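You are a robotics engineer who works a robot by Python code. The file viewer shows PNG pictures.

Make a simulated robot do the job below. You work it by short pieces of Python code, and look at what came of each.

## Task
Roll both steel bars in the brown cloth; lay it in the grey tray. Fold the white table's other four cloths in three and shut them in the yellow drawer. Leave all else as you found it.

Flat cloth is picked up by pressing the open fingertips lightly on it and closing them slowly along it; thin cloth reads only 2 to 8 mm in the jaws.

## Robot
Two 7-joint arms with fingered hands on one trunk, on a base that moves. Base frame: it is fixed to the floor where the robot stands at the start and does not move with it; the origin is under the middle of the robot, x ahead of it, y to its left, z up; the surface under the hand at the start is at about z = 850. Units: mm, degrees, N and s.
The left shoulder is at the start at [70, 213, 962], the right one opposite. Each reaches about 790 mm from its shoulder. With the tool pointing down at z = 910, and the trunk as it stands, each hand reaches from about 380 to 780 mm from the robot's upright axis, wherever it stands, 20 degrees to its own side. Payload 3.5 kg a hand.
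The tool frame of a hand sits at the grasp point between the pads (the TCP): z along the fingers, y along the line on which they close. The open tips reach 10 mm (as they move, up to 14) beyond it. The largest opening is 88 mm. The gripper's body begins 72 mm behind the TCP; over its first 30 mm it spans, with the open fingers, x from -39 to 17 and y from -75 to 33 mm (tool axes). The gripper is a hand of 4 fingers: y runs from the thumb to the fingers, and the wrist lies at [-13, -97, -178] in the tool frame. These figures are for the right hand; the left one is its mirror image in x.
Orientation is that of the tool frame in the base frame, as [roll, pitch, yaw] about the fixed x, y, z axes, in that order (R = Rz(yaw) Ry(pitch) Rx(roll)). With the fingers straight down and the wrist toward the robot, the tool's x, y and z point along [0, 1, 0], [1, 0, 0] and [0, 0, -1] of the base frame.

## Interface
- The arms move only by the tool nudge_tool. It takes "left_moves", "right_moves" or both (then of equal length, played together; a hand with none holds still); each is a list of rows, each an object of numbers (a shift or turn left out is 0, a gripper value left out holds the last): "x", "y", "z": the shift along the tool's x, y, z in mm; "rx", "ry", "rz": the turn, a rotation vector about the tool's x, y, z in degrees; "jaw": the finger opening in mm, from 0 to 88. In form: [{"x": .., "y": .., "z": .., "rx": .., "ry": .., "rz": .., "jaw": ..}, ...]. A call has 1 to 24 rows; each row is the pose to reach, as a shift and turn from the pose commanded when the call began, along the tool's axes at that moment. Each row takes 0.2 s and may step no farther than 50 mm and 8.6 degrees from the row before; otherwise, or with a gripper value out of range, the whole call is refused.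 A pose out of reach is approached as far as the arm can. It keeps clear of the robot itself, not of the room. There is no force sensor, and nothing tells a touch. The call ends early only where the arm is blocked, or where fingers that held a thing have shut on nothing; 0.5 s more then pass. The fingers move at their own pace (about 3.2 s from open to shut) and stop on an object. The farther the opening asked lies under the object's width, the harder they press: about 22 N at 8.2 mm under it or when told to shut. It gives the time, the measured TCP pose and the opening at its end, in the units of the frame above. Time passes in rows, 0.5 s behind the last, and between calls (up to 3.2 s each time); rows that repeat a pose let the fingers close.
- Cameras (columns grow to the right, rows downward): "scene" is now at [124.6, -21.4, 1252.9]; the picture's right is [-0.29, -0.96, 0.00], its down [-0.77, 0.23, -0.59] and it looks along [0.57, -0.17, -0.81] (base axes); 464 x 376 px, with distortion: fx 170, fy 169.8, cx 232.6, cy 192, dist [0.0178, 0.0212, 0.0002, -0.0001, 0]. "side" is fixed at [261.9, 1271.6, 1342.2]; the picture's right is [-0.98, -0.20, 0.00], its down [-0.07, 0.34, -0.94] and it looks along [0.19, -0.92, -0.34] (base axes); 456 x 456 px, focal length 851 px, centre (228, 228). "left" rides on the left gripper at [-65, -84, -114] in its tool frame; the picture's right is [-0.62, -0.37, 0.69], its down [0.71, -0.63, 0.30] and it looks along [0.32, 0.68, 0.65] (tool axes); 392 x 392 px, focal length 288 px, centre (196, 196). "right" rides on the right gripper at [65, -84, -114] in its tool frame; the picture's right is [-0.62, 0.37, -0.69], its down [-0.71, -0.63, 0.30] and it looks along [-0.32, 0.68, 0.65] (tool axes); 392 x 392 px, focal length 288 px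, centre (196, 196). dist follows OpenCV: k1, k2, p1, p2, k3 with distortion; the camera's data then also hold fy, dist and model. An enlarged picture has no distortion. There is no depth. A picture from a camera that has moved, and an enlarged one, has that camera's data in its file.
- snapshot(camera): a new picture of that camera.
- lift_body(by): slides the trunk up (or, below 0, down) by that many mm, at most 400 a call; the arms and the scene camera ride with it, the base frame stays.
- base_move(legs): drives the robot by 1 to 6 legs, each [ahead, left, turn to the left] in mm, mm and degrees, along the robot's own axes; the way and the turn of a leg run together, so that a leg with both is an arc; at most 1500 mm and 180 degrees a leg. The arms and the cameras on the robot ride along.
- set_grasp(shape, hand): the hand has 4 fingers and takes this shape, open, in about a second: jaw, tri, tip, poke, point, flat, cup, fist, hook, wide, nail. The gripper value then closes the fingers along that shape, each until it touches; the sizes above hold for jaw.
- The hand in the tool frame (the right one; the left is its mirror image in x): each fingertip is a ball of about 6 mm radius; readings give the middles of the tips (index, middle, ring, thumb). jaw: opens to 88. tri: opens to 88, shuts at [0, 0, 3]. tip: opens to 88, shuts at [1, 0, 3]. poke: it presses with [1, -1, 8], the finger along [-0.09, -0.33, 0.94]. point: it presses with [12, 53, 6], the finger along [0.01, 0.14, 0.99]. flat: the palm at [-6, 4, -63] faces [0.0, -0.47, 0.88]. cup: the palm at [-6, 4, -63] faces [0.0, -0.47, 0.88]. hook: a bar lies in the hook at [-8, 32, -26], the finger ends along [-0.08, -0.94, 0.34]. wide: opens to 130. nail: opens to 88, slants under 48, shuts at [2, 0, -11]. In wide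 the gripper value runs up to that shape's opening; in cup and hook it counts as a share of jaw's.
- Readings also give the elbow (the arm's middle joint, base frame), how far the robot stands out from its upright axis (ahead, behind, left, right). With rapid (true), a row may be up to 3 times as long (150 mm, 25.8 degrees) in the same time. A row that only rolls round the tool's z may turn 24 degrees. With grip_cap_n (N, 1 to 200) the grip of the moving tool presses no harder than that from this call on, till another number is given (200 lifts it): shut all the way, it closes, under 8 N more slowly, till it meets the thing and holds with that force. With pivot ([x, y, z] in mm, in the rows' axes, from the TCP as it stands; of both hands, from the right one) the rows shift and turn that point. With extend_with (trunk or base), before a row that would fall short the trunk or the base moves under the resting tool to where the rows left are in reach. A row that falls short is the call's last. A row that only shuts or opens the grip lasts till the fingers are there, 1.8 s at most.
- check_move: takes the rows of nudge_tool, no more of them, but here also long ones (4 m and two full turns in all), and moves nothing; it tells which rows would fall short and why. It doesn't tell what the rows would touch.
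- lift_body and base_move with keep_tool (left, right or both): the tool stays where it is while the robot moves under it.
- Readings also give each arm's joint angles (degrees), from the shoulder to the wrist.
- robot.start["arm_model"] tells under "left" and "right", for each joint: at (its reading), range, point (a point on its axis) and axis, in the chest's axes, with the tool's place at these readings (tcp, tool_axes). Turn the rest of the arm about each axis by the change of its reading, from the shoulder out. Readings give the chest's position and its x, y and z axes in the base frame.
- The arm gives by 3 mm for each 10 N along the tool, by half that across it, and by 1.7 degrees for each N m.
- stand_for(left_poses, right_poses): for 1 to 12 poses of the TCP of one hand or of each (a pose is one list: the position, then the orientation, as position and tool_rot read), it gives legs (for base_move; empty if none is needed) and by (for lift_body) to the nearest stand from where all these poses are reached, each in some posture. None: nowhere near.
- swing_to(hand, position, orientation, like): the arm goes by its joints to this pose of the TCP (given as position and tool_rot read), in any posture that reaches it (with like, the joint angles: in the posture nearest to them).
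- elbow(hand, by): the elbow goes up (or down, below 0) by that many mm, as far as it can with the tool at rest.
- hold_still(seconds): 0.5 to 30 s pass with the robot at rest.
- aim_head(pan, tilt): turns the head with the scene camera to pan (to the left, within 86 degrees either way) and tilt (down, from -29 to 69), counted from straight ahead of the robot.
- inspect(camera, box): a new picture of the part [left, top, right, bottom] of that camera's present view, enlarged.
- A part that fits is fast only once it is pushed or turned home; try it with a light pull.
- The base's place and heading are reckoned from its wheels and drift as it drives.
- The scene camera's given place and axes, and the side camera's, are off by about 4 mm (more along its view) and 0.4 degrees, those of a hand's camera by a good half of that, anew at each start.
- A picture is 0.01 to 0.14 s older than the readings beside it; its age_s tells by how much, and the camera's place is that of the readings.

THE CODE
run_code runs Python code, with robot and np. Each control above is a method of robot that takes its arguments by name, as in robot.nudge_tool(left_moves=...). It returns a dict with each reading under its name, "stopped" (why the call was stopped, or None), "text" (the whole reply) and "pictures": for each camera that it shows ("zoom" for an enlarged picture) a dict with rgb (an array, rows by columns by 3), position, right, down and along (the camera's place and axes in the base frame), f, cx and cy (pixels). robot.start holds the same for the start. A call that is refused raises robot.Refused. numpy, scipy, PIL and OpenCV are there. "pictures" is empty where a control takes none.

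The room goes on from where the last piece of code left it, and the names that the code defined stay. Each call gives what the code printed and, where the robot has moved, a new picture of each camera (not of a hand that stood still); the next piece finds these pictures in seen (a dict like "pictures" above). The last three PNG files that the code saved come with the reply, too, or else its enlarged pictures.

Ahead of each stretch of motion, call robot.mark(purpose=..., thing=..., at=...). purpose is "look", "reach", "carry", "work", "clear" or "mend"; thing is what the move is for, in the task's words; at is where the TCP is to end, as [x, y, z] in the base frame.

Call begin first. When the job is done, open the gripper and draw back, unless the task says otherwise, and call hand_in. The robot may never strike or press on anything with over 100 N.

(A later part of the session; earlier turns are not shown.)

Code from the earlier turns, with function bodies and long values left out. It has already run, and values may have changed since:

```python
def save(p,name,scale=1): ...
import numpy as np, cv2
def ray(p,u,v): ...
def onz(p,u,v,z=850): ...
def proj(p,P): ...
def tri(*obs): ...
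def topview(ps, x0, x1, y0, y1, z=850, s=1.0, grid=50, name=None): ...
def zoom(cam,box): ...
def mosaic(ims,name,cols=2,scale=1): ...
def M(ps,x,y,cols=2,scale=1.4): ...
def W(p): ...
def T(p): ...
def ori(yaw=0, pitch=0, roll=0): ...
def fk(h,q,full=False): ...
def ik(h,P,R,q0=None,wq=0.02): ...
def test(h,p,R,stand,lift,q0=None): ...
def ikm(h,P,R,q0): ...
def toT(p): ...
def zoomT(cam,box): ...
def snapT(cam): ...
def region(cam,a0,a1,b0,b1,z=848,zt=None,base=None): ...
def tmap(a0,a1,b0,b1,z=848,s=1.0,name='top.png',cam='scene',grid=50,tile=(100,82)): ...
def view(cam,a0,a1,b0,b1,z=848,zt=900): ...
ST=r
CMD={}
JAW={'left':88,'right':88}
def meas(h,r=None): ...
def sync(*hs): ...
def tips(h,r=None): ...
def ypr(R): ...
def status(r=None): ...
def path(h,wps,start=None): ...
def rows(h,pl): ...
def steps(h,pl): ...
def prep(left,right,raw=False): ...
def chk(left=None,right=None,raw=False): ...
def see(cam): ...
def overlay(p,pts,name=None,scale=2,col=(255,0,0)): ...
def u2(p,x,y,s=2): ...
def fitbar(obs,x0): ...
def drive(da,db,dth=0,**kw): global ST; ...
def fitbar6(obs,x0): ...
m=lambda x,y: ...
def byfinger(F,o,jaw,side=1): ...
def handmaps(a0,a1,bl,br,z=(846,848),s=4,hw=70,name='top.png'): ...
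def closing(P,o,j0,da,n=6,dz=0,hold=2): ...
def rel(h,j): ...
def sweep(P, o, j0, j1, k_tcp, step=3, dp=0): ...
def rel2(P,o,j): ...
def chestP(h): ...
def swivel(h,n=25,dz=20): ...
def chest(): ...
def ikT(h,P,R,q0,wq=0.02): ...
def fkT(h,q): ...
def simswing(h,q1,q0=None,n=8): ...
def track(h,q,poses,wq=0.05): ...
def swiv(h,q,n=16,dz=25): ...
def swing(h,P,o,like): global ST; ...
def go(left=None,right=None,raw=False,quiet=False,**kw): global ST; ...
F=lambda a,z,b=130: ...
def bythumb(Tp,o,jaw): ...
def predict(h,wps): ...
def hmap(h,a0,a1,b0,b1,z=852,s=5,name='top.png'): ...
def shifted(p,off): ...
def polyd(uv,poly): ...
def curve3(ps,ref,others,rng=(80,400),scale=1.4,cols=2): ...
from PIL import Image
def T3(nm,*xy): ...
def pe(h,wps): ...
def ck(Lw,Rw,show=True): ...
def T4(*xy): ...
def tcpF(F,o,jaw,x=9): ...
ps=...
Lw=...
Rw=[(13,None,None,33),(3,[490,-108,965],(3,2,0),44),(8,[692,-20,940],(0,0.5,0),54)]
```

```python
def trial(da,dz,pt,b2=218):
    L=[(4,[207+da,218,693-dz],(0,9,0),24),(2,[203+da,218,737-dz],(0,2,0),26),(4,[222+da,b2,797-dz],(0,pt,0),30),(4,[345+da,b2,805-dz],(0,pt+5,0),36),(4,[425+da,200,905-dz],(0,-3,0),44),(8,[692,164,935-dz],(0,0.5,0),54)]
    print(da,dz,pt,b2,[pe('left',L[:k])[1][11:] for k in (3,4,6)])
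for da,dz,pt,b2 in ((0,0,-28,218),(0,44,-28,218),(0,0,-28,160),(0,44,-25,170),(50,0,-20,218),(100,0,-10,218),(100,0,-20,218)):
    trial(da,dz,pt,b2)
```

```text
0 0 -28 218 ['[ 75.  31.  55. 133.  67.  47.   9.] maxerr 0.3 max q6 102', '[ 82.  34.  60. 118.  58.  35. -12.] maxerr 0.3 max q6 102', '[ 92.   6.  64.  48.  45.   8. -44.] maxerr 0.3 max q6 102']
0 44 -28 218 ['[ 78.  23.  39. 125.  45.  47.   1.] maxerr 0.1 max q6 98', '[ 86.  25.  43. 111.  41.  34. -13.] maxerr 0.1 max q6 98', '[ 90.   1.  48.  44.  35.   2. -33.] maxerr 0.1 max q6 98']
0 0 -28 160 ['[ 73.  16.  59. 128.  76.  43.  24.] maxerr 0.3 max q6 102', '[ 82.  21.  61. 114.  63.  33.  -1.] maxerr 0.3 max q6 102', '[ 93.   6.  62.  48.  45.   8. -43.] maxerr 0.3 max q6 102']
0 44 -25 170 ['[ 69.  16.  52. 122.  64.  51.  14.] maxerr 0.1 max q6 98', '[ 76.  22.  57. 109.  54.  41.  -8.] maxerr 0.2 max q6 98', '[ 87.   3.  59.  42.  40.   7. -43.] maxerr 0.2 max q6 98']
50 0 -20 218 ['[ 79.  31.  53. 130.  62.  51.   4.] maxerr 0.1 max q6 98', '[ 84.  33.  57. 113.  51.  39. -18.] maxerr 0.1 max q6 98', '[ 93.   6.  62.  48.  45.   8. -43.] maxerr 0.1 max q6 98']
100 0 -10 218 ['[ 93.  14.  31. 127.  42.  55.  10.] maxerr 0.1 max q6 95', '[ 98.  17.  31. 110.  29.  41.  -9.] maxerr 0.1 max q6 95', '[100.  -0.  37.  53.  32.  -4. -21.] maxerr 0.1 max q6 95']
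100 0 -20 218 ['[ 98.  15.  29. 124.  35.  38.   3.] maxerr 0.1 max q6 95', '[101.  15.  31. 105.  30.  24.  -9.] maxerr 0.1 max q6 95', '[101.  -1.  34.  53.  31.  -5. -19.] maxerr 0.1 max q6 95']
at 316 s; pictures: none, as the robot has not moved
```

```python
Lw=[(4,[206,218,693],(0,9,0),(24,)),(2,[201,218,737],(0,1,0),24),(3,[201,218,788],(0,-21,0),26),(2,[262,216,800],(0,-29,0),30),(3,[365,212,815],(0,-17,0),36),(3,[425,200,910],(0,-3,0),44),(7,[692,164,935],(0,0.5,0),54)]
Rw=[(14,None,None,33),(3,[490,-108,965],(3,2,0),44),(7,[692,-20,940],(0,0.5,0),54)]
for k in (3,4,5,7): print(pe('left',Lw[:k])[1])
print(pe('right',Rw)[1])
if ck(Lw,Rw) and pe('left',Lw)[0]<2 and 'q6 10' in pe('left',Lw)[1]:
    robot.mark(purpose="clear",thing="yellow drawer",at=W([262,216,800]).tolist())
    go([w for w in Lw[:4]],None,quiet=True)
    print(ST['left_joint angles'])
    robot.mark(purpose="reach",thing="pink cloth",at=W([799,262,855]).tolist())
    go(Lw[4:],[(3,None,None,33)]+Rw[1:],quiet=True)
    drive(107,98,0)
    tmap(650,1000,0,350,z=850,s=2.6,name='top.png')
    ps=[snapT('scene'),snapT('side'),snapT('left'),snapT('right')]
    mosaic([p['rgb'] for p in ps],'m.png',2,1.4)
```

```text
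left end q [ 70.  20.  48. 135.  78.  61.  32.] maxerr 0.4 max q6 102
left end q [ 78.  33.  58. 127.  63.  39.  -1.] maxerr 0.4 max q6 102
left end q [ 83.  33.  60. 119.  58.  40. -11.] maxerr 0.4 max q6 102
left end q [ 92.   6.  64.  48.  45.   8. -44.] maxerr 0.4 max q6 102
right end q [ 89.  10.  76.  49.  50.  16. -52.] maxerr 0.1 max q6 42
    ['left hand would fall short: row 21, 22, 23, 24 (row 21: joint 3, 7 at its end (1 is at the shoulder); short by 40.0 mm and 1.0 degrees; another posture of the arm reaches the last pose; with extend_wi']
at 316 s; pictures: scene, side
```

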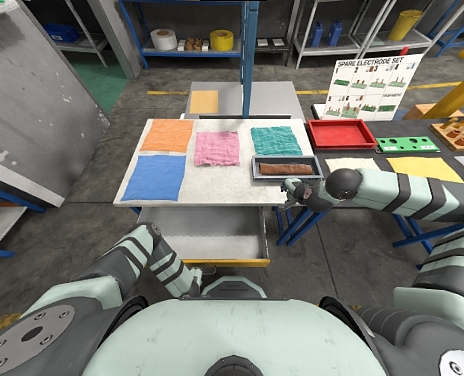

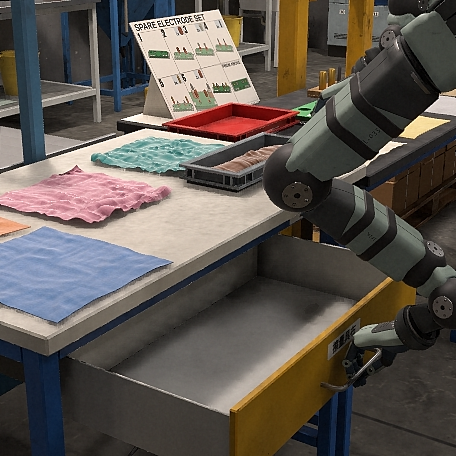

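```python
robot.mark(purpose="clear",thing="yellow drawer",at=W([205,218,800]).tolist())
go([(4,[208,218,694],(0,10,0),(26,))],None,quiet=True)
drive(-110,30,0,keep_tool='left')
print(CMD)
Lw=[(2,[203,218,740],(0,6,0),26),(2,[208,218,800],(0,-6,0),30),(4,[340,230,860],(0,-5,0),40),(3,[440,230,925],(0,0,0),48),(5,[585,195,935],(0,0.5,0),54)]
print(pe('left',Lw)[1]);ck(Lw,None)
```

```text
t 321.1 stopped: None | base [-106.8  103.3] -20.5 chest z 1232.9
  left [206.9 217.3 694.9] ypr [ 0.4  9.7 -0.2] meas-cmd [0. 0. 0.] w 27.5 q [63, 4, 30, 102, 46, 84, 16]
     tips [[-5.2, 21.8, 4.3], [9.1, 19.4, 2.9], [22.7, 18.7, -0.3], [-0.7, -19.2, 2.3]] tipz [694.4 695.3 698.3 689.4]
  right [352.6 -92.2 965.5] ypr [ 5.3  3.8 -0.1] meas-cmd [0. 0. 0.] w 32.8 q [94, 57, 78, 131, 64, 42, -29]
     tips [[4.9, 23.4, 4.8], [-10.4, 24.1, 4.4], [-22.4, 24.7, 1.1], [-1.0, -23.8, 2.9]] tipz [962.3 962.7 966.1 961. ]
{'left': (array([206.94734384, 217.30461771, 694.9       ]), array([[-0.00610858,  0.98568149,  0.16850725],
       [ 0.99997525,  0.00660941, -0.00241145],
       [-0.00349065,  0.16848835, -0.98569746]])), 'right': (array([352.62413504, -92.22320415, 965.5       ]), array([[-0.09150148,  0.99360503,  0.06615523],
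       [ 0.99580341,  0.09141563,  0.00432998],
       [-0.00174533,  0.0662738 , -0.99779995]]))}
left end q [ 89.   7.  72.  46.  48.  13. -51.] maxerr 0.3 max q6 84
    ['every row is in reach']
at 321 s; pictures: scene, right, left, side
```

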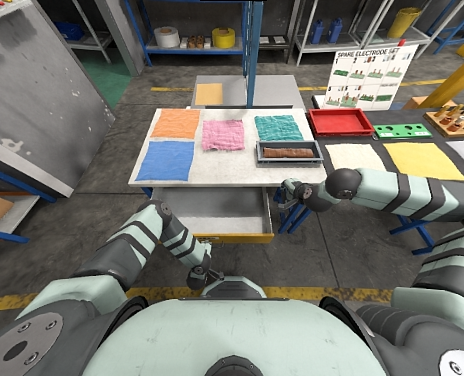

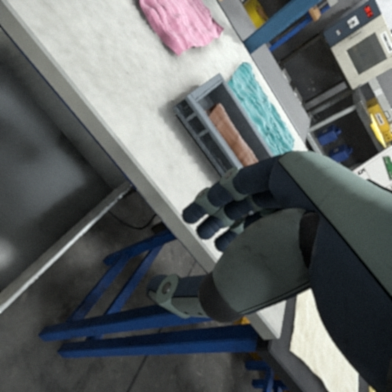

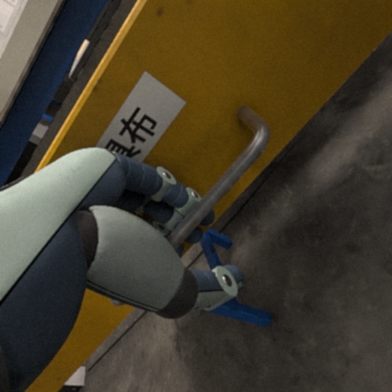

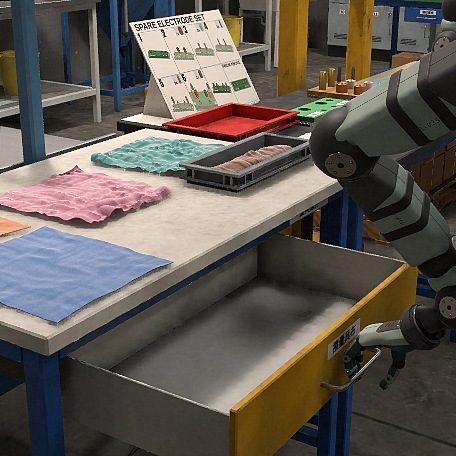

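```python
Lw=[(2,[210,218,724],(0,10,0),28),(1,[205,218,752],(0,6,0),28),(2,[210,218,805],(0,-6,0),30),(4,[340,230,865],(0,-5,0),40),(3,[440,225,925],(0,0,0),48),(5,[575,195,930],(0,0.5,0),54)]
Rw=[(9,None,None,33),(3,[420,-60,960],(3,2,0),44),(5,[575,11,935],(0,0.5,0),54)]
print(pe('left',Lw)[1],pe('right',Rw)[1])
if ck(Lw,Rw):
    robot.mark(purpose="reach",thing="pink cloth",at=W([799,262,855]).tolist())
    go(Lw,Rw,quiet=True)
    drive(217,67,-1)
    tmap(650,1000,0,350,z=850,s=2.6,name='top.png')
    ps=[snapT('scene'),snapT('side'),snapT('left'),snapT('right')]
    mosaic([p['rgb'] for p in ps],'m.png',2,1.4)
```

```text
left end q [ 93.   8.  63.  53.  45.  10. -42.] maxerr 0.2 max q6 86 right end q [ 88.  12.  77.  53.  50.  19. -50.] maxerr 0.1 max q6 42
    ['left hand would fall short: row 10, 11, 12, 13, 14, 15, 16, 17 (row 10: joint 3, 7 at its end (1 is at the shoulder); short by 21.0 mm and 1.0 degrees; another posture of the arm reaches the last pose']
at 321 s; pictures: scene, side
```

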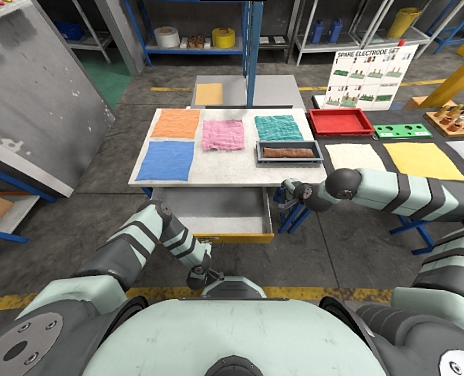

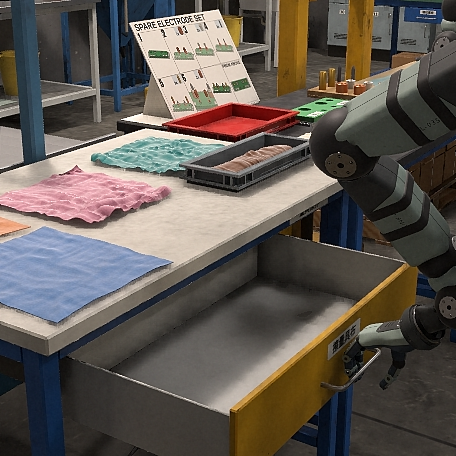

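```python
Lw=[(2,[210,218,724],(0,7,0),28),(1,[204,218,750],(0,0,0),28),(3,[212,218,798],(0,-19,0),30),(4,[350,225,815],(0,-22,0),40),(4,[435,220,915],(0,-8,0),48),(5,[575,195,930],(0,0.5,0),54)]
Rw=[(10,None,None,33),(4,[420,-60,960],(3,2,0),44),(5,[575,11,935],(0,0.5,0),54)]
for k in (3,4,5,6): print(pe('left',Lw[:k])[1])
if ck(Lw,Rw):
    robot.mark(purpose="reach",thing="pink cloth",at=W([799,262,855]).tolist())
    go(Lw,Rw,quiet=True)
    drive(217,67,-1)
    tmap(650,1000,0,350,z=850,s=2.6,name='top.png')
    ps=[snapT('scene'),snapT('side'),snapT('left'),snapT('right')]
    mosaic([p['rgb'] for p in ps],'m.png',2,1.4)
```

```text
left end q [ 85.  23.  51. 122.  57.  43.   3.] maxerr 0.1 max q6 82
left end q [ 90.  23.  55.  95.  50.  17. -20.] maxerr 0.1 max q6 82
left end q [101.  23.  58.  95.  52.  19. -21.] maxerr 0.1 max q6 82
left end q [ 95.   6.  56.  54.  42.   7. -36.] maxerr 0.1 max q6 82
    ['every row is in reach']
t 328.8 stopped: None | base [111. 170.] -22.3 chest z 1233.0
  left [793.  249.5 929.3] ypr [-1.3  0.5 -0.1] meas-cmd [0. 0. 0.] w 53.1 q [95, 8, 59, 55, 43, 9, -38]
     tips [[-4.6, 32.6, 4.5], [8.9, 33.6, 2.6], [23.2, 34.9, 0.1], [0.5, -33.6, 1.5]] tipz [925.1 927.  929.5 927.5]
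  right [789.8  64.6 935. ] ypr [-1.   0.5 -0.2] meas-cmd [0. 0. 0.] w 54.4 q [89, 12, 76, 55, 50, 18, -49]
     tips [[4.2, 33.0, 4.3], [-9.9, 32.1, 4.3], [-22.6, 32.5, -0.3], [-0.5, -33.1, 3.1]] tipz [931.  931.  935.7 931.6]
at 329 s; pictures: scene, right, left, side, top.png, m.png
```

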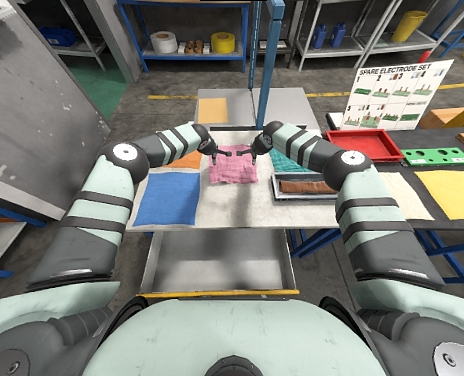

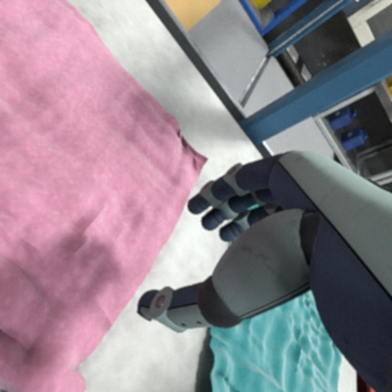

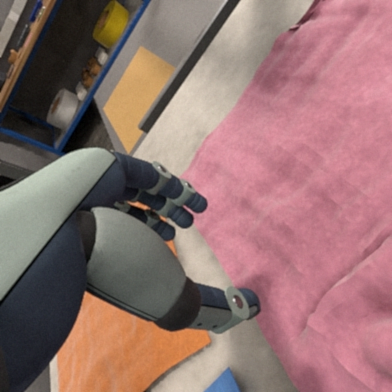

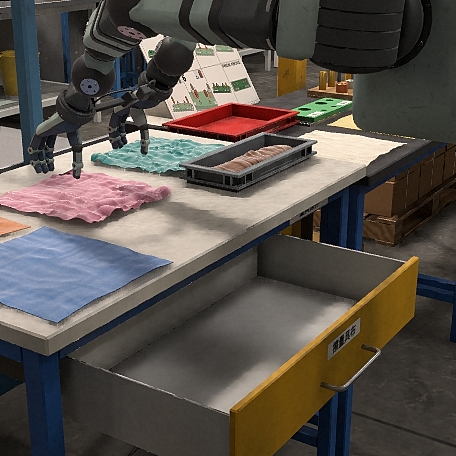

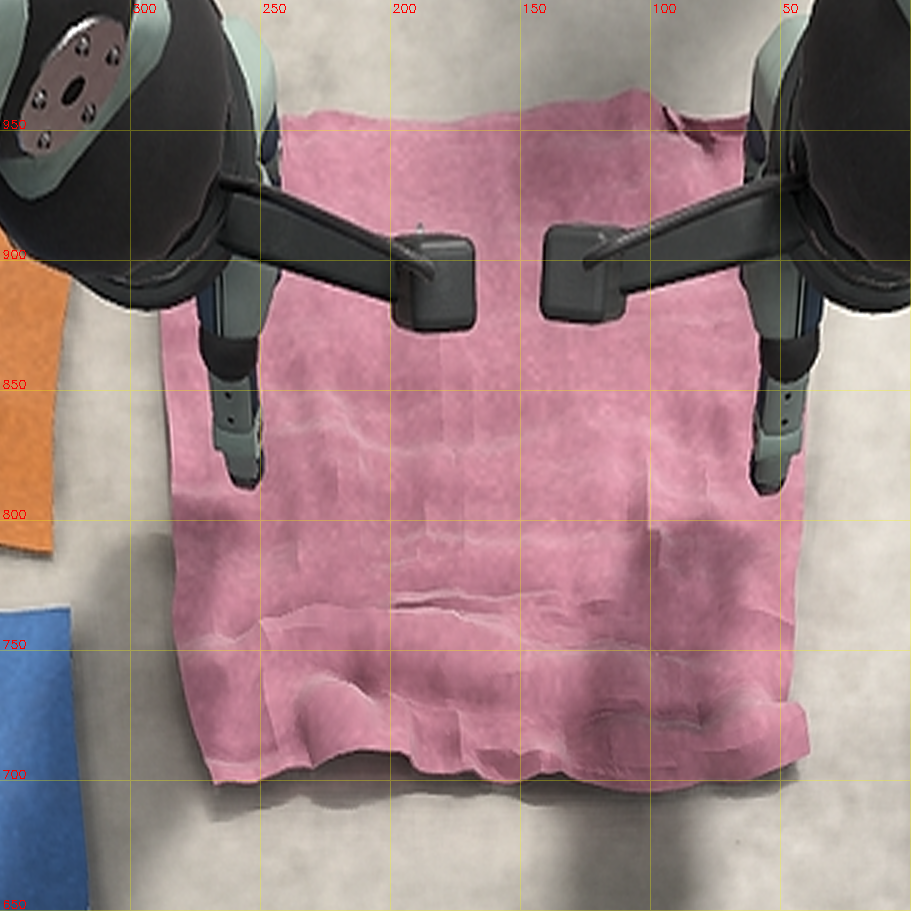

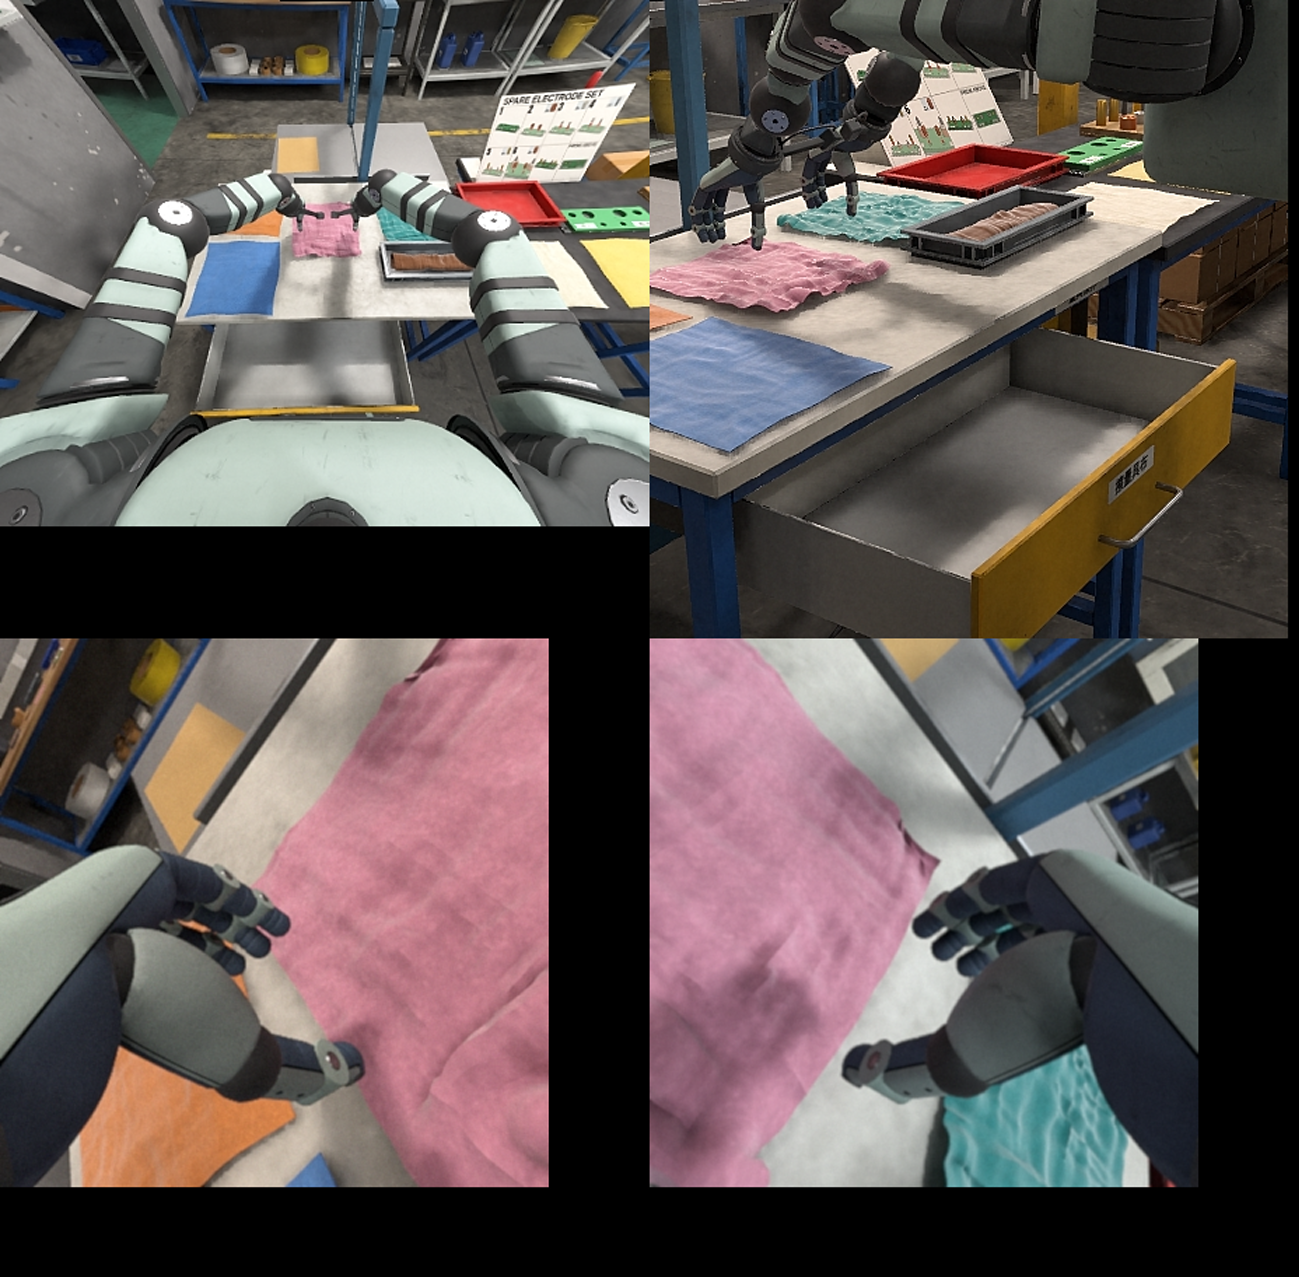

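```python
hmap('left',680,990,150,330,z=851,s=3,name='a.png')
hmap('right',680,990,10,190,z=852,s=3,name='b.png')
A=np.array(Image.open('a.png'));B=np.array(Image.open('b.png'))
Image.fromarray(np.concatenate([A,B],1)).save('top.png')
zs=[zoomT('scene',[255,220,310,305]),zoomT('side',[235,225,430,330]),zoomT('scene',[130,220,185,305]),zoomT('side',[55,330,255,456])]
mosaic([p['rgb'] for p in zs],'m.png',2,1.4)
import os; os.remove('a.png'); os.remove('b.png')
```

```text
at 329 s; pictures: top.png, m.png
```

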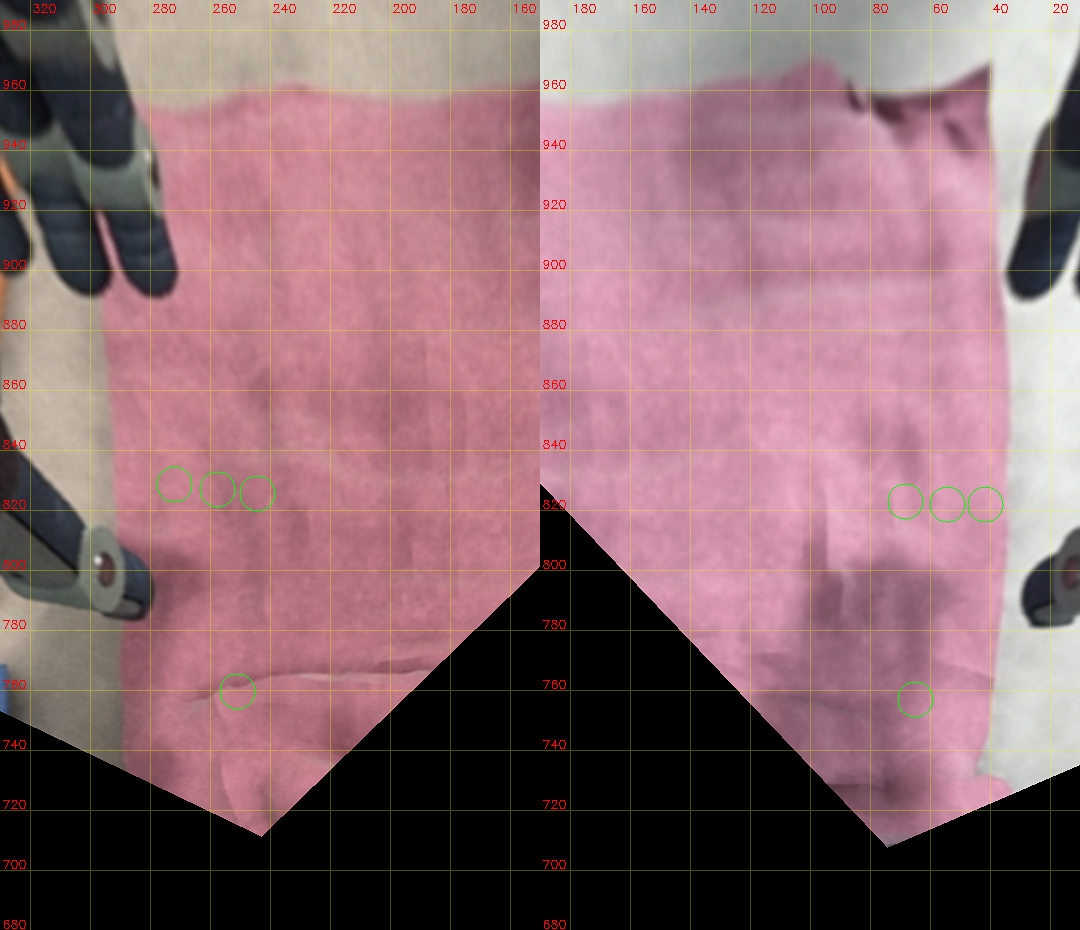

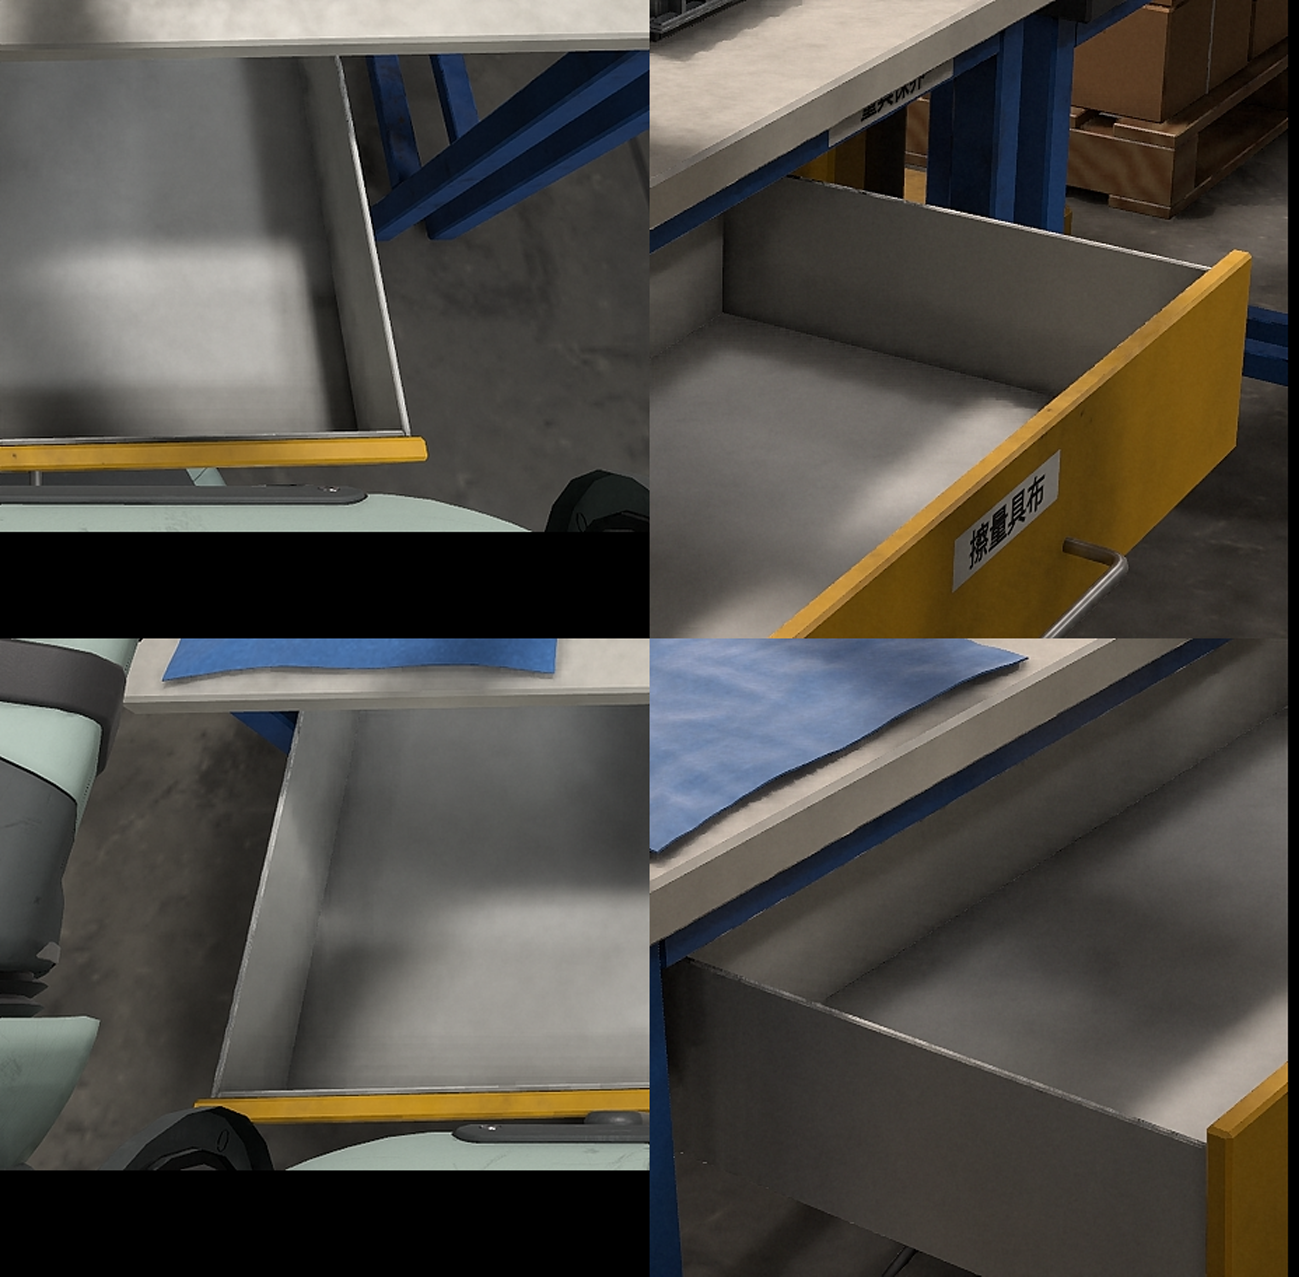

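```python
ps2=[shifted(zs[0],np.array([5,3,0.])),zs[1],shifted(zs[2],np.array([5,3,0.])),zs[3]]
print('front top right',T4((425,438),(1235,251)),'front top left',T4((197,1101),(1208,1128)))
print('rim right front',T4((408,432),(1212,269)),'rim left front',T4((215,1096),(1205,1141)))
def onb(p,u,v,b):
    a0=onz(p,u,v,600);a1=onz(p,u,v,800); t=(b-a0[1])/(a1[1]-a0[1]); return a0+t*(a1-a0)
for z in (655,665): print(z,[np.round(onz(*M(ps2,*xy),z)) for xy in ((357,425),(296,60),(289,1085),(358,715))])
for b in (-66,-70): print(b,[np.round(onb(*M(ps2,*xy),b),1) for xy in ((723,312),(1045,396),(790,177),(1212,269))])
print('left bottom edge',[np.round(onb(*M(ps2,*xy),520),1) for xy in ((800,1199),(915,1247),(700,961))])
```

```text
front top right (array([269. , -76.8, 775.7]), [3.3, 3.3]) front top left (array([263.7, 526. , 778.5]), [4.6, 4.6])
rim right front (array([275.2, -69. , 766.4]), [6.2, 6.2]) rim left front (array([267.2, 521.1, 768.7]), [5.5, 5.5])
655 [array([278., -73., 655.]), array([542., -69., 655.]), array([271., 522., 655.]), array([535., 527., 655.])]
665 [array([278., -70., 665.]), array([539., -66., 665.]), array([271., 518., 665.]), array([531., 523., 665.])]
-66 [array([590.7, -66. , 667.6]), array([374.5, -66. , 666.3]), array([545.5, -66. , 765.1]), array([280.7, -66. , 766.1])]
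-70 [array([593.1, -70. , 665.6]), array([376.3, -70. , 664.3]), array([547.8, -70. , 763.4]), array([282.2, -70. , 764.4])]
left bottom edge [array([487.5, 520. , 663.6]), array([422.7, 520. , 663.2]), array([538.2, 520. , 766.4])]
at 329 s; pictures: none, as the robot has not moved
```

```python
o0=(0,0.5,0)
PL=np.array([782,261,854.8]);PR=np.array([786,67,855.8])
Lw=[(3,PL+[0,0,14],o0,54),(2,PL,o0,54),(1,None,None,54)]+sweep(PL,o0,54,27,0.0)
Rw=[(3,PR+[0,0,14],o0,54),(2,PR,o0,54),(1,None,None,54)]+sweep(PR,o0,54,27,0.0)
robot.mark(purpose="reach",thing="pink cloth",at=W(PL).tolist())
go(Lw,Rw,grip_cap_n=200)
def look4(a0,a1,b0,b1,z=850,zt=900):
    global ps
    ps=[view('scene',a0,a1,b0,b1,z,zt),view('side',a0,a1,b0,b1,z,zt),snapT('left'),snapT('right')]
    mosaic([p['rgb'] for p in ps],'m.png',2,1.4)
look4(700,900,40,300)
```

```text
t 334.8 stopped: None | base [111.1 170. ] -22.3 chest z 1233.2
  left [782.1 260.9 857.4] ypr [ 0.2  0.7 -0.1] meas-cmd [ 0.1 -0.1  2.6] w 21.8 q [86, 7, 55, 51, 36, 12, -38]
     tips [[-4.8, 15.5, 2.5], [8.5, 18.2, 3.6], [23.5, 12.8, 0.4], [-0.2, -12.0, 0.6]] tipz [855.1 854.  857.1 856.7]
  right [786.8  66.9 859.1] ypr [-0.2  0.7  0.3] meas-cmd [ 0.8 -0.1  3.3] w 22.7 q [81, 9, 70, 47, 39, 17, -52]
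     tips [[4.5, 17.8, 2.9], [-9.4, 18.7, 3.4], [-22.4, 19.9, -0.1], [-0.2, -16.1, 2.0]] tipz [856.4 855.9 859.3 856.9]
at 335 s; pictures: scene, right, left, side, m.png
```

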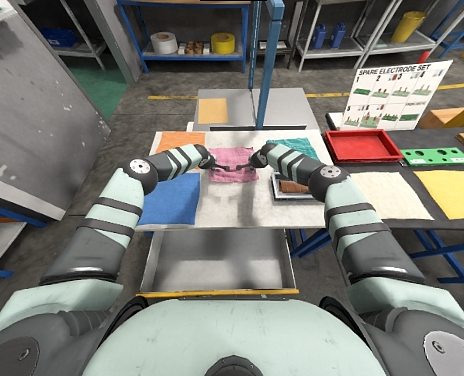

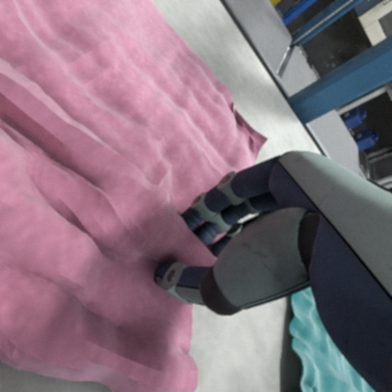

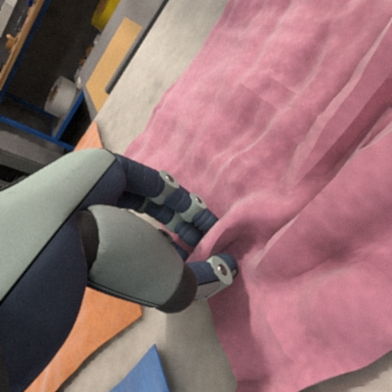

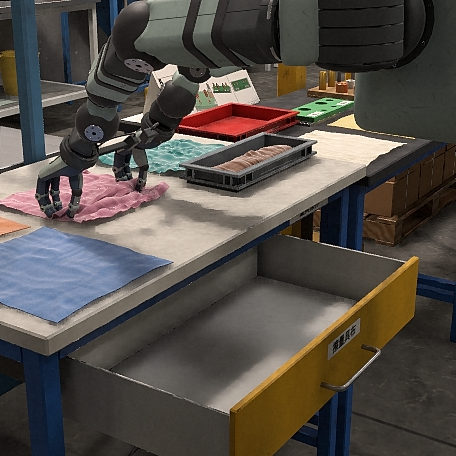

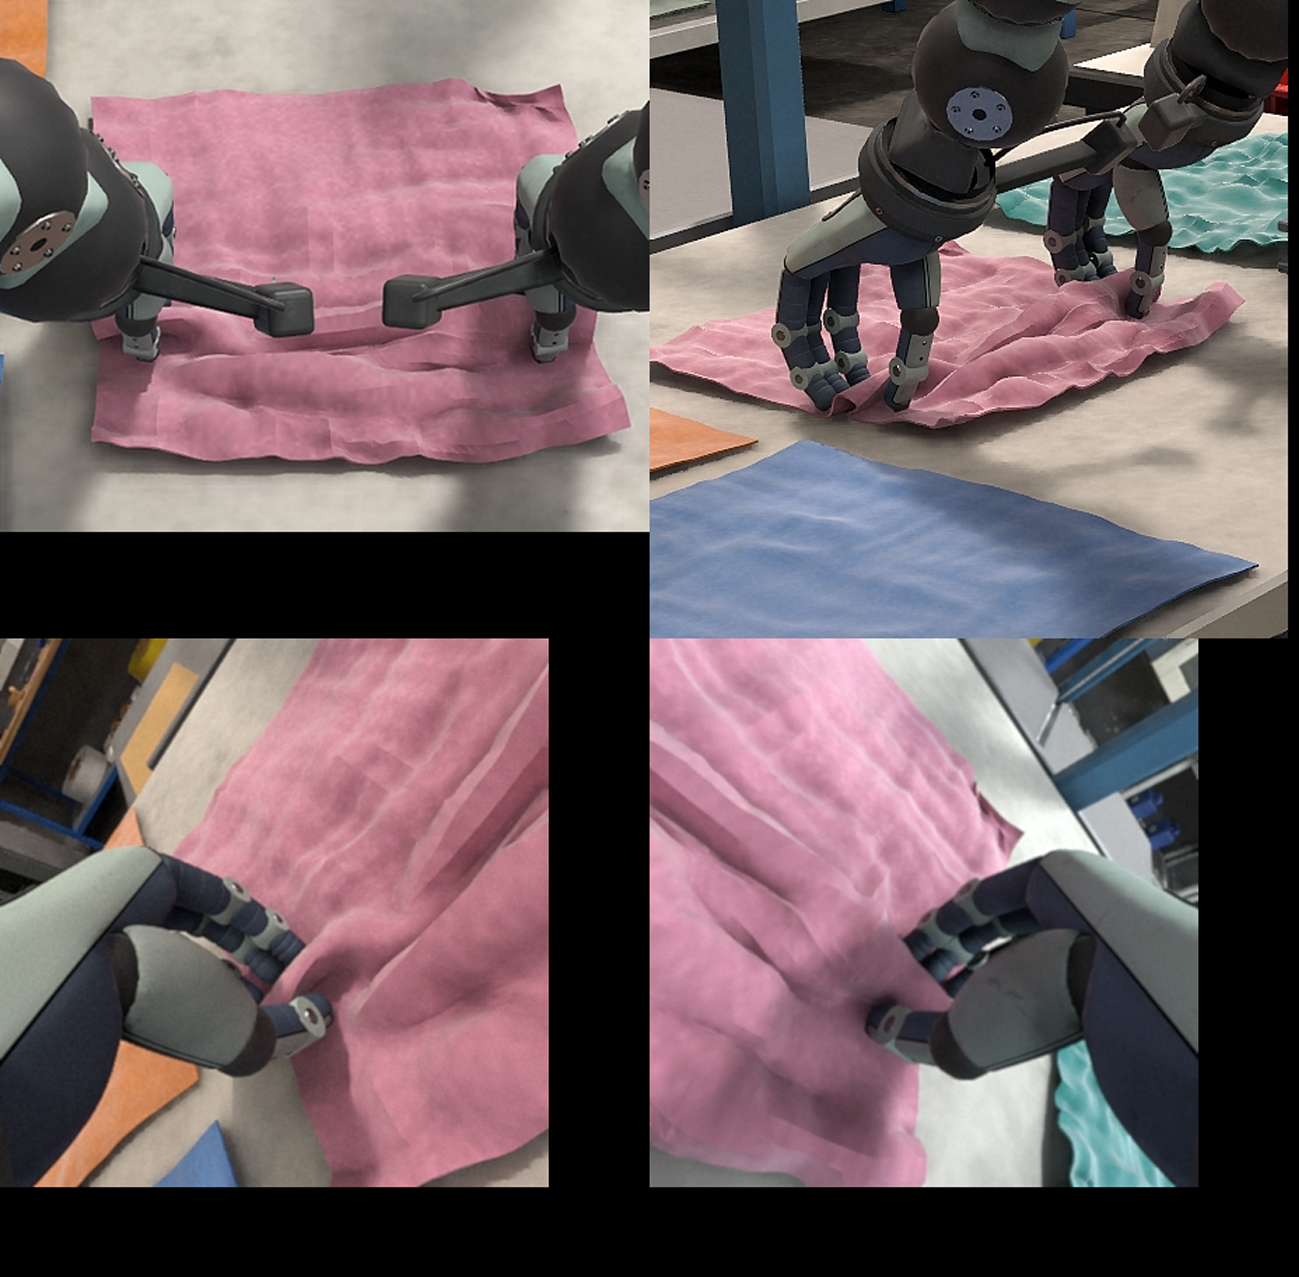

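```python
def shut(P,o,rise=4.5):
    return [(1,P+[0,0,rise*f],o,j) for f,j in ((0.2,16),(0.5,10),(0.8,4),(1,0))]+[(2,None,None,0)]
go(shut(PL,o0),shut(PR,o0),grip_cap_n=14)
go([(4,PL+[0,0,45],o0,0)],[(4,PR+[0,0,44],o0,0)])
look4(700,900,40,300)
```

```text
t 337.9 stopped: None | base [111.1 170. ] -22.3 chest z 1232.9
  left [781.5 260.1 860.3] ypr [0.1 0.4 0. ] meas-cmd [-0.5 -0.9  1. ] w 6.9 q [87, 7, 55, 52, 36, 12, -37]
     tips [[-5.2, 9.1, 3.4], [9.6, 8.9, 2.5], [23.1, 5.2, 1.1], [-2.6, -2.4, -0.6]] tipz [857.  857.9 859.2 860.9]
  right [784.9  67.1 861.2] ypr [-0.1  0.4  0.2] meas-cmd [-1.1  0.1  0.9] w 6.7 q [82, 10, 70, 48, 40, 17, -51]
     tips [[5.8, 9.2, 3.2], [-9.7, 8.7, 2.4], [-22.7, 4.8, -0.5], [2.3, -2.4, -0.6]] tipz [858.1 858.8 861.7 861.8]
t 339.3 stopped: None | base [111.1 170. ] -22.3 chest z 1232.9
  left [780.9 260.8 900.7] ypr [0.1 0.4 0. ] meas-cmd [-1.1 -0.2  0.9] w 7.1 q [93, 10, 57, 58, 41, 12, -35]
     tips [[-5.2, 9.2, 2.5], [9.6, 8.9, 2.5], [23.1, 5.2, 1.1], [-2.6, -2.4, -0.6]] tipz [898.3 898.3 899.6 901.3]
  right [784.8  67.8 900.3] ypr [-0.1  0.3  0.3] meas-cmd [-1.2  0.8  0.5] w 6.7 q [86, 12, 72, 54, 45, 18, -49]
     tips [[5.8, 9.2, 3.2], [-9.7, 8.7, 2.4], [-22.7, 4.8, -0.5], [2.3, -2.4, -0.6]] tipz [897.2 897.9 900.7 900.9]
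at 339 s; pictures: scene, right, left, side, m.png
```

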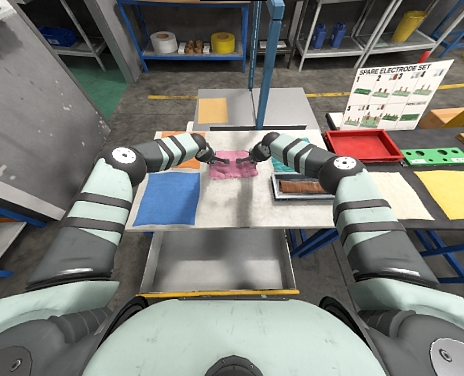

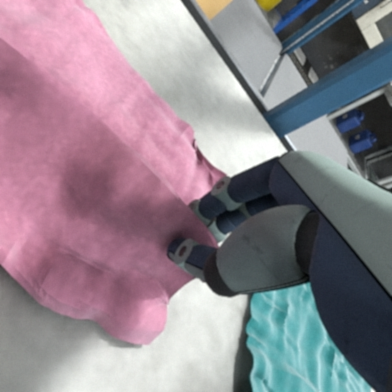

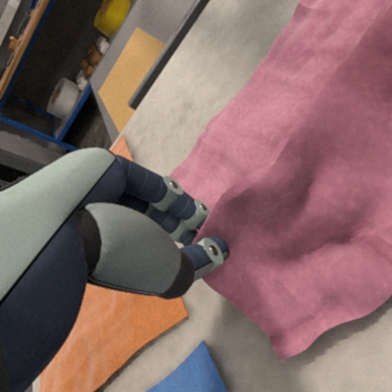

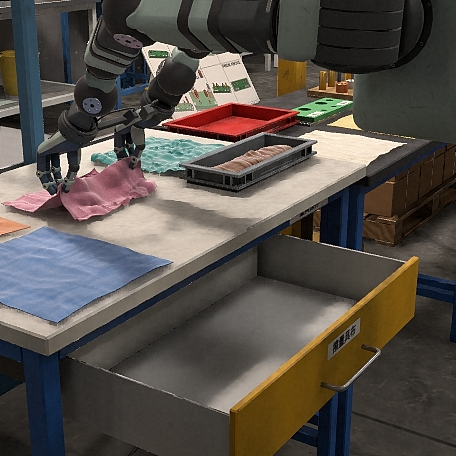

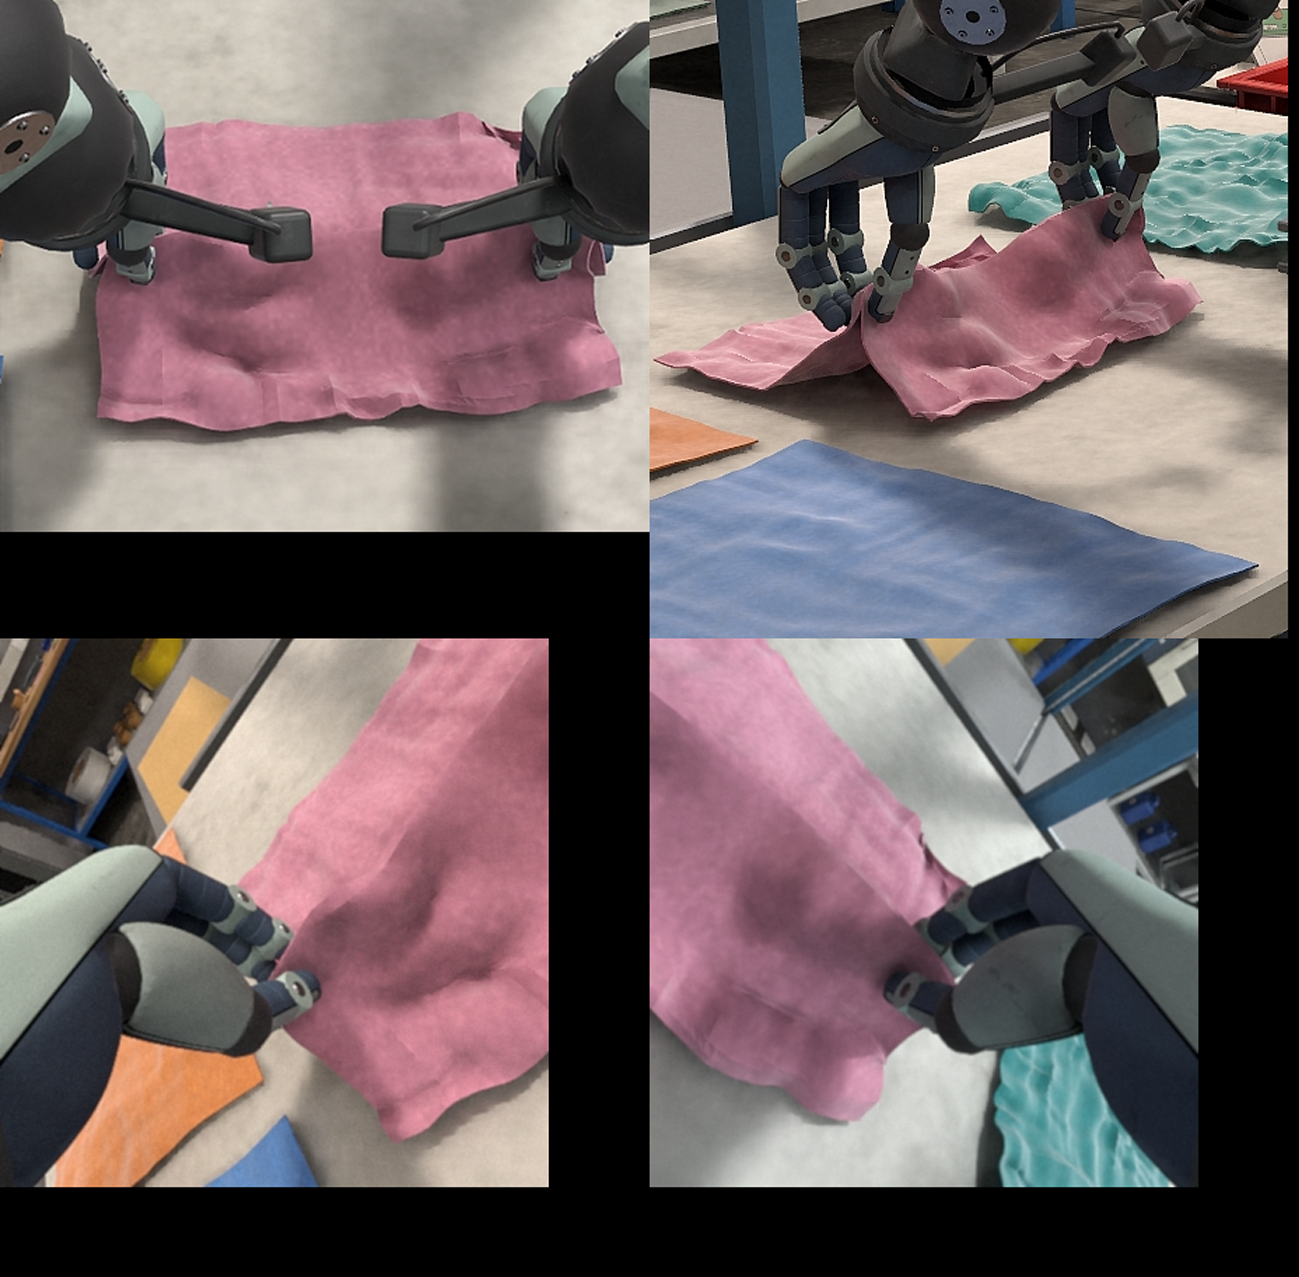

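```python
robot.mark(purpose="carry",thing="pink cloth",at=W([455,183,845]).tolist())
Lw=[(5,[770,262,1030],(0,4,0),0),(7,[572,262,1040],(0,6,0),0)]
Rw=[(5,[770,66,1030],(0,4,0),0),(7,[572,66,1040],(0,6,0),0)]
print(pe('left',Lw)[1],pe('right',Rw)[1])
if ck(Lw,Rw):
    go(Lw,Rw,quiet=True)
    drive(-135,-76,0.7)
    look4(400,480,-50,220,860,1060)
```

```text
left end q [121.  23.  64. 130.  73.  27.  16.] maxerr 0.0 max q6 27 right end q [113.  27.  75. 129.  82.  30.  12.] maxerr 0.1 max q6 31
    ['every row is in reach']
t 345.0 stopped: None | base [-24.7  98.6] -21.1 chest z 1232.9
  left [ 432.8  192.4 1043.1] ypr [ 0.5  6.1 -0. ] meas-cmd [0. 0. 0.] w 7.1 q [125, 21, 61, 131, 70, 26, 17]
     tips [[-5.2, 9.2, 2.5], [9.6, 8.9, 2.5], [23.1, 5.2, 1.1], [-2.6, -2.4, -0.6]] tipz [1041.6 1041.6 1042.6 1043.4]
  right [ 435.8   -1.4 1042.6] ypr [0.8 6.  0.2] meas-cmd [0. 0. 0.] w 6.7 q [122, 24, 64, 130, 72, 27, 15]
     tips [[5.8, 9.2, 3.2], [-9.7, 8.7, 2.4], [-22.7, 4.8, -0.5], [2.3, -2.4, -0.6]] tipz [1040.4 1041.1 1043.5 1043. ]
at 345 s; pictures: scene, right, left, side, m.png
```

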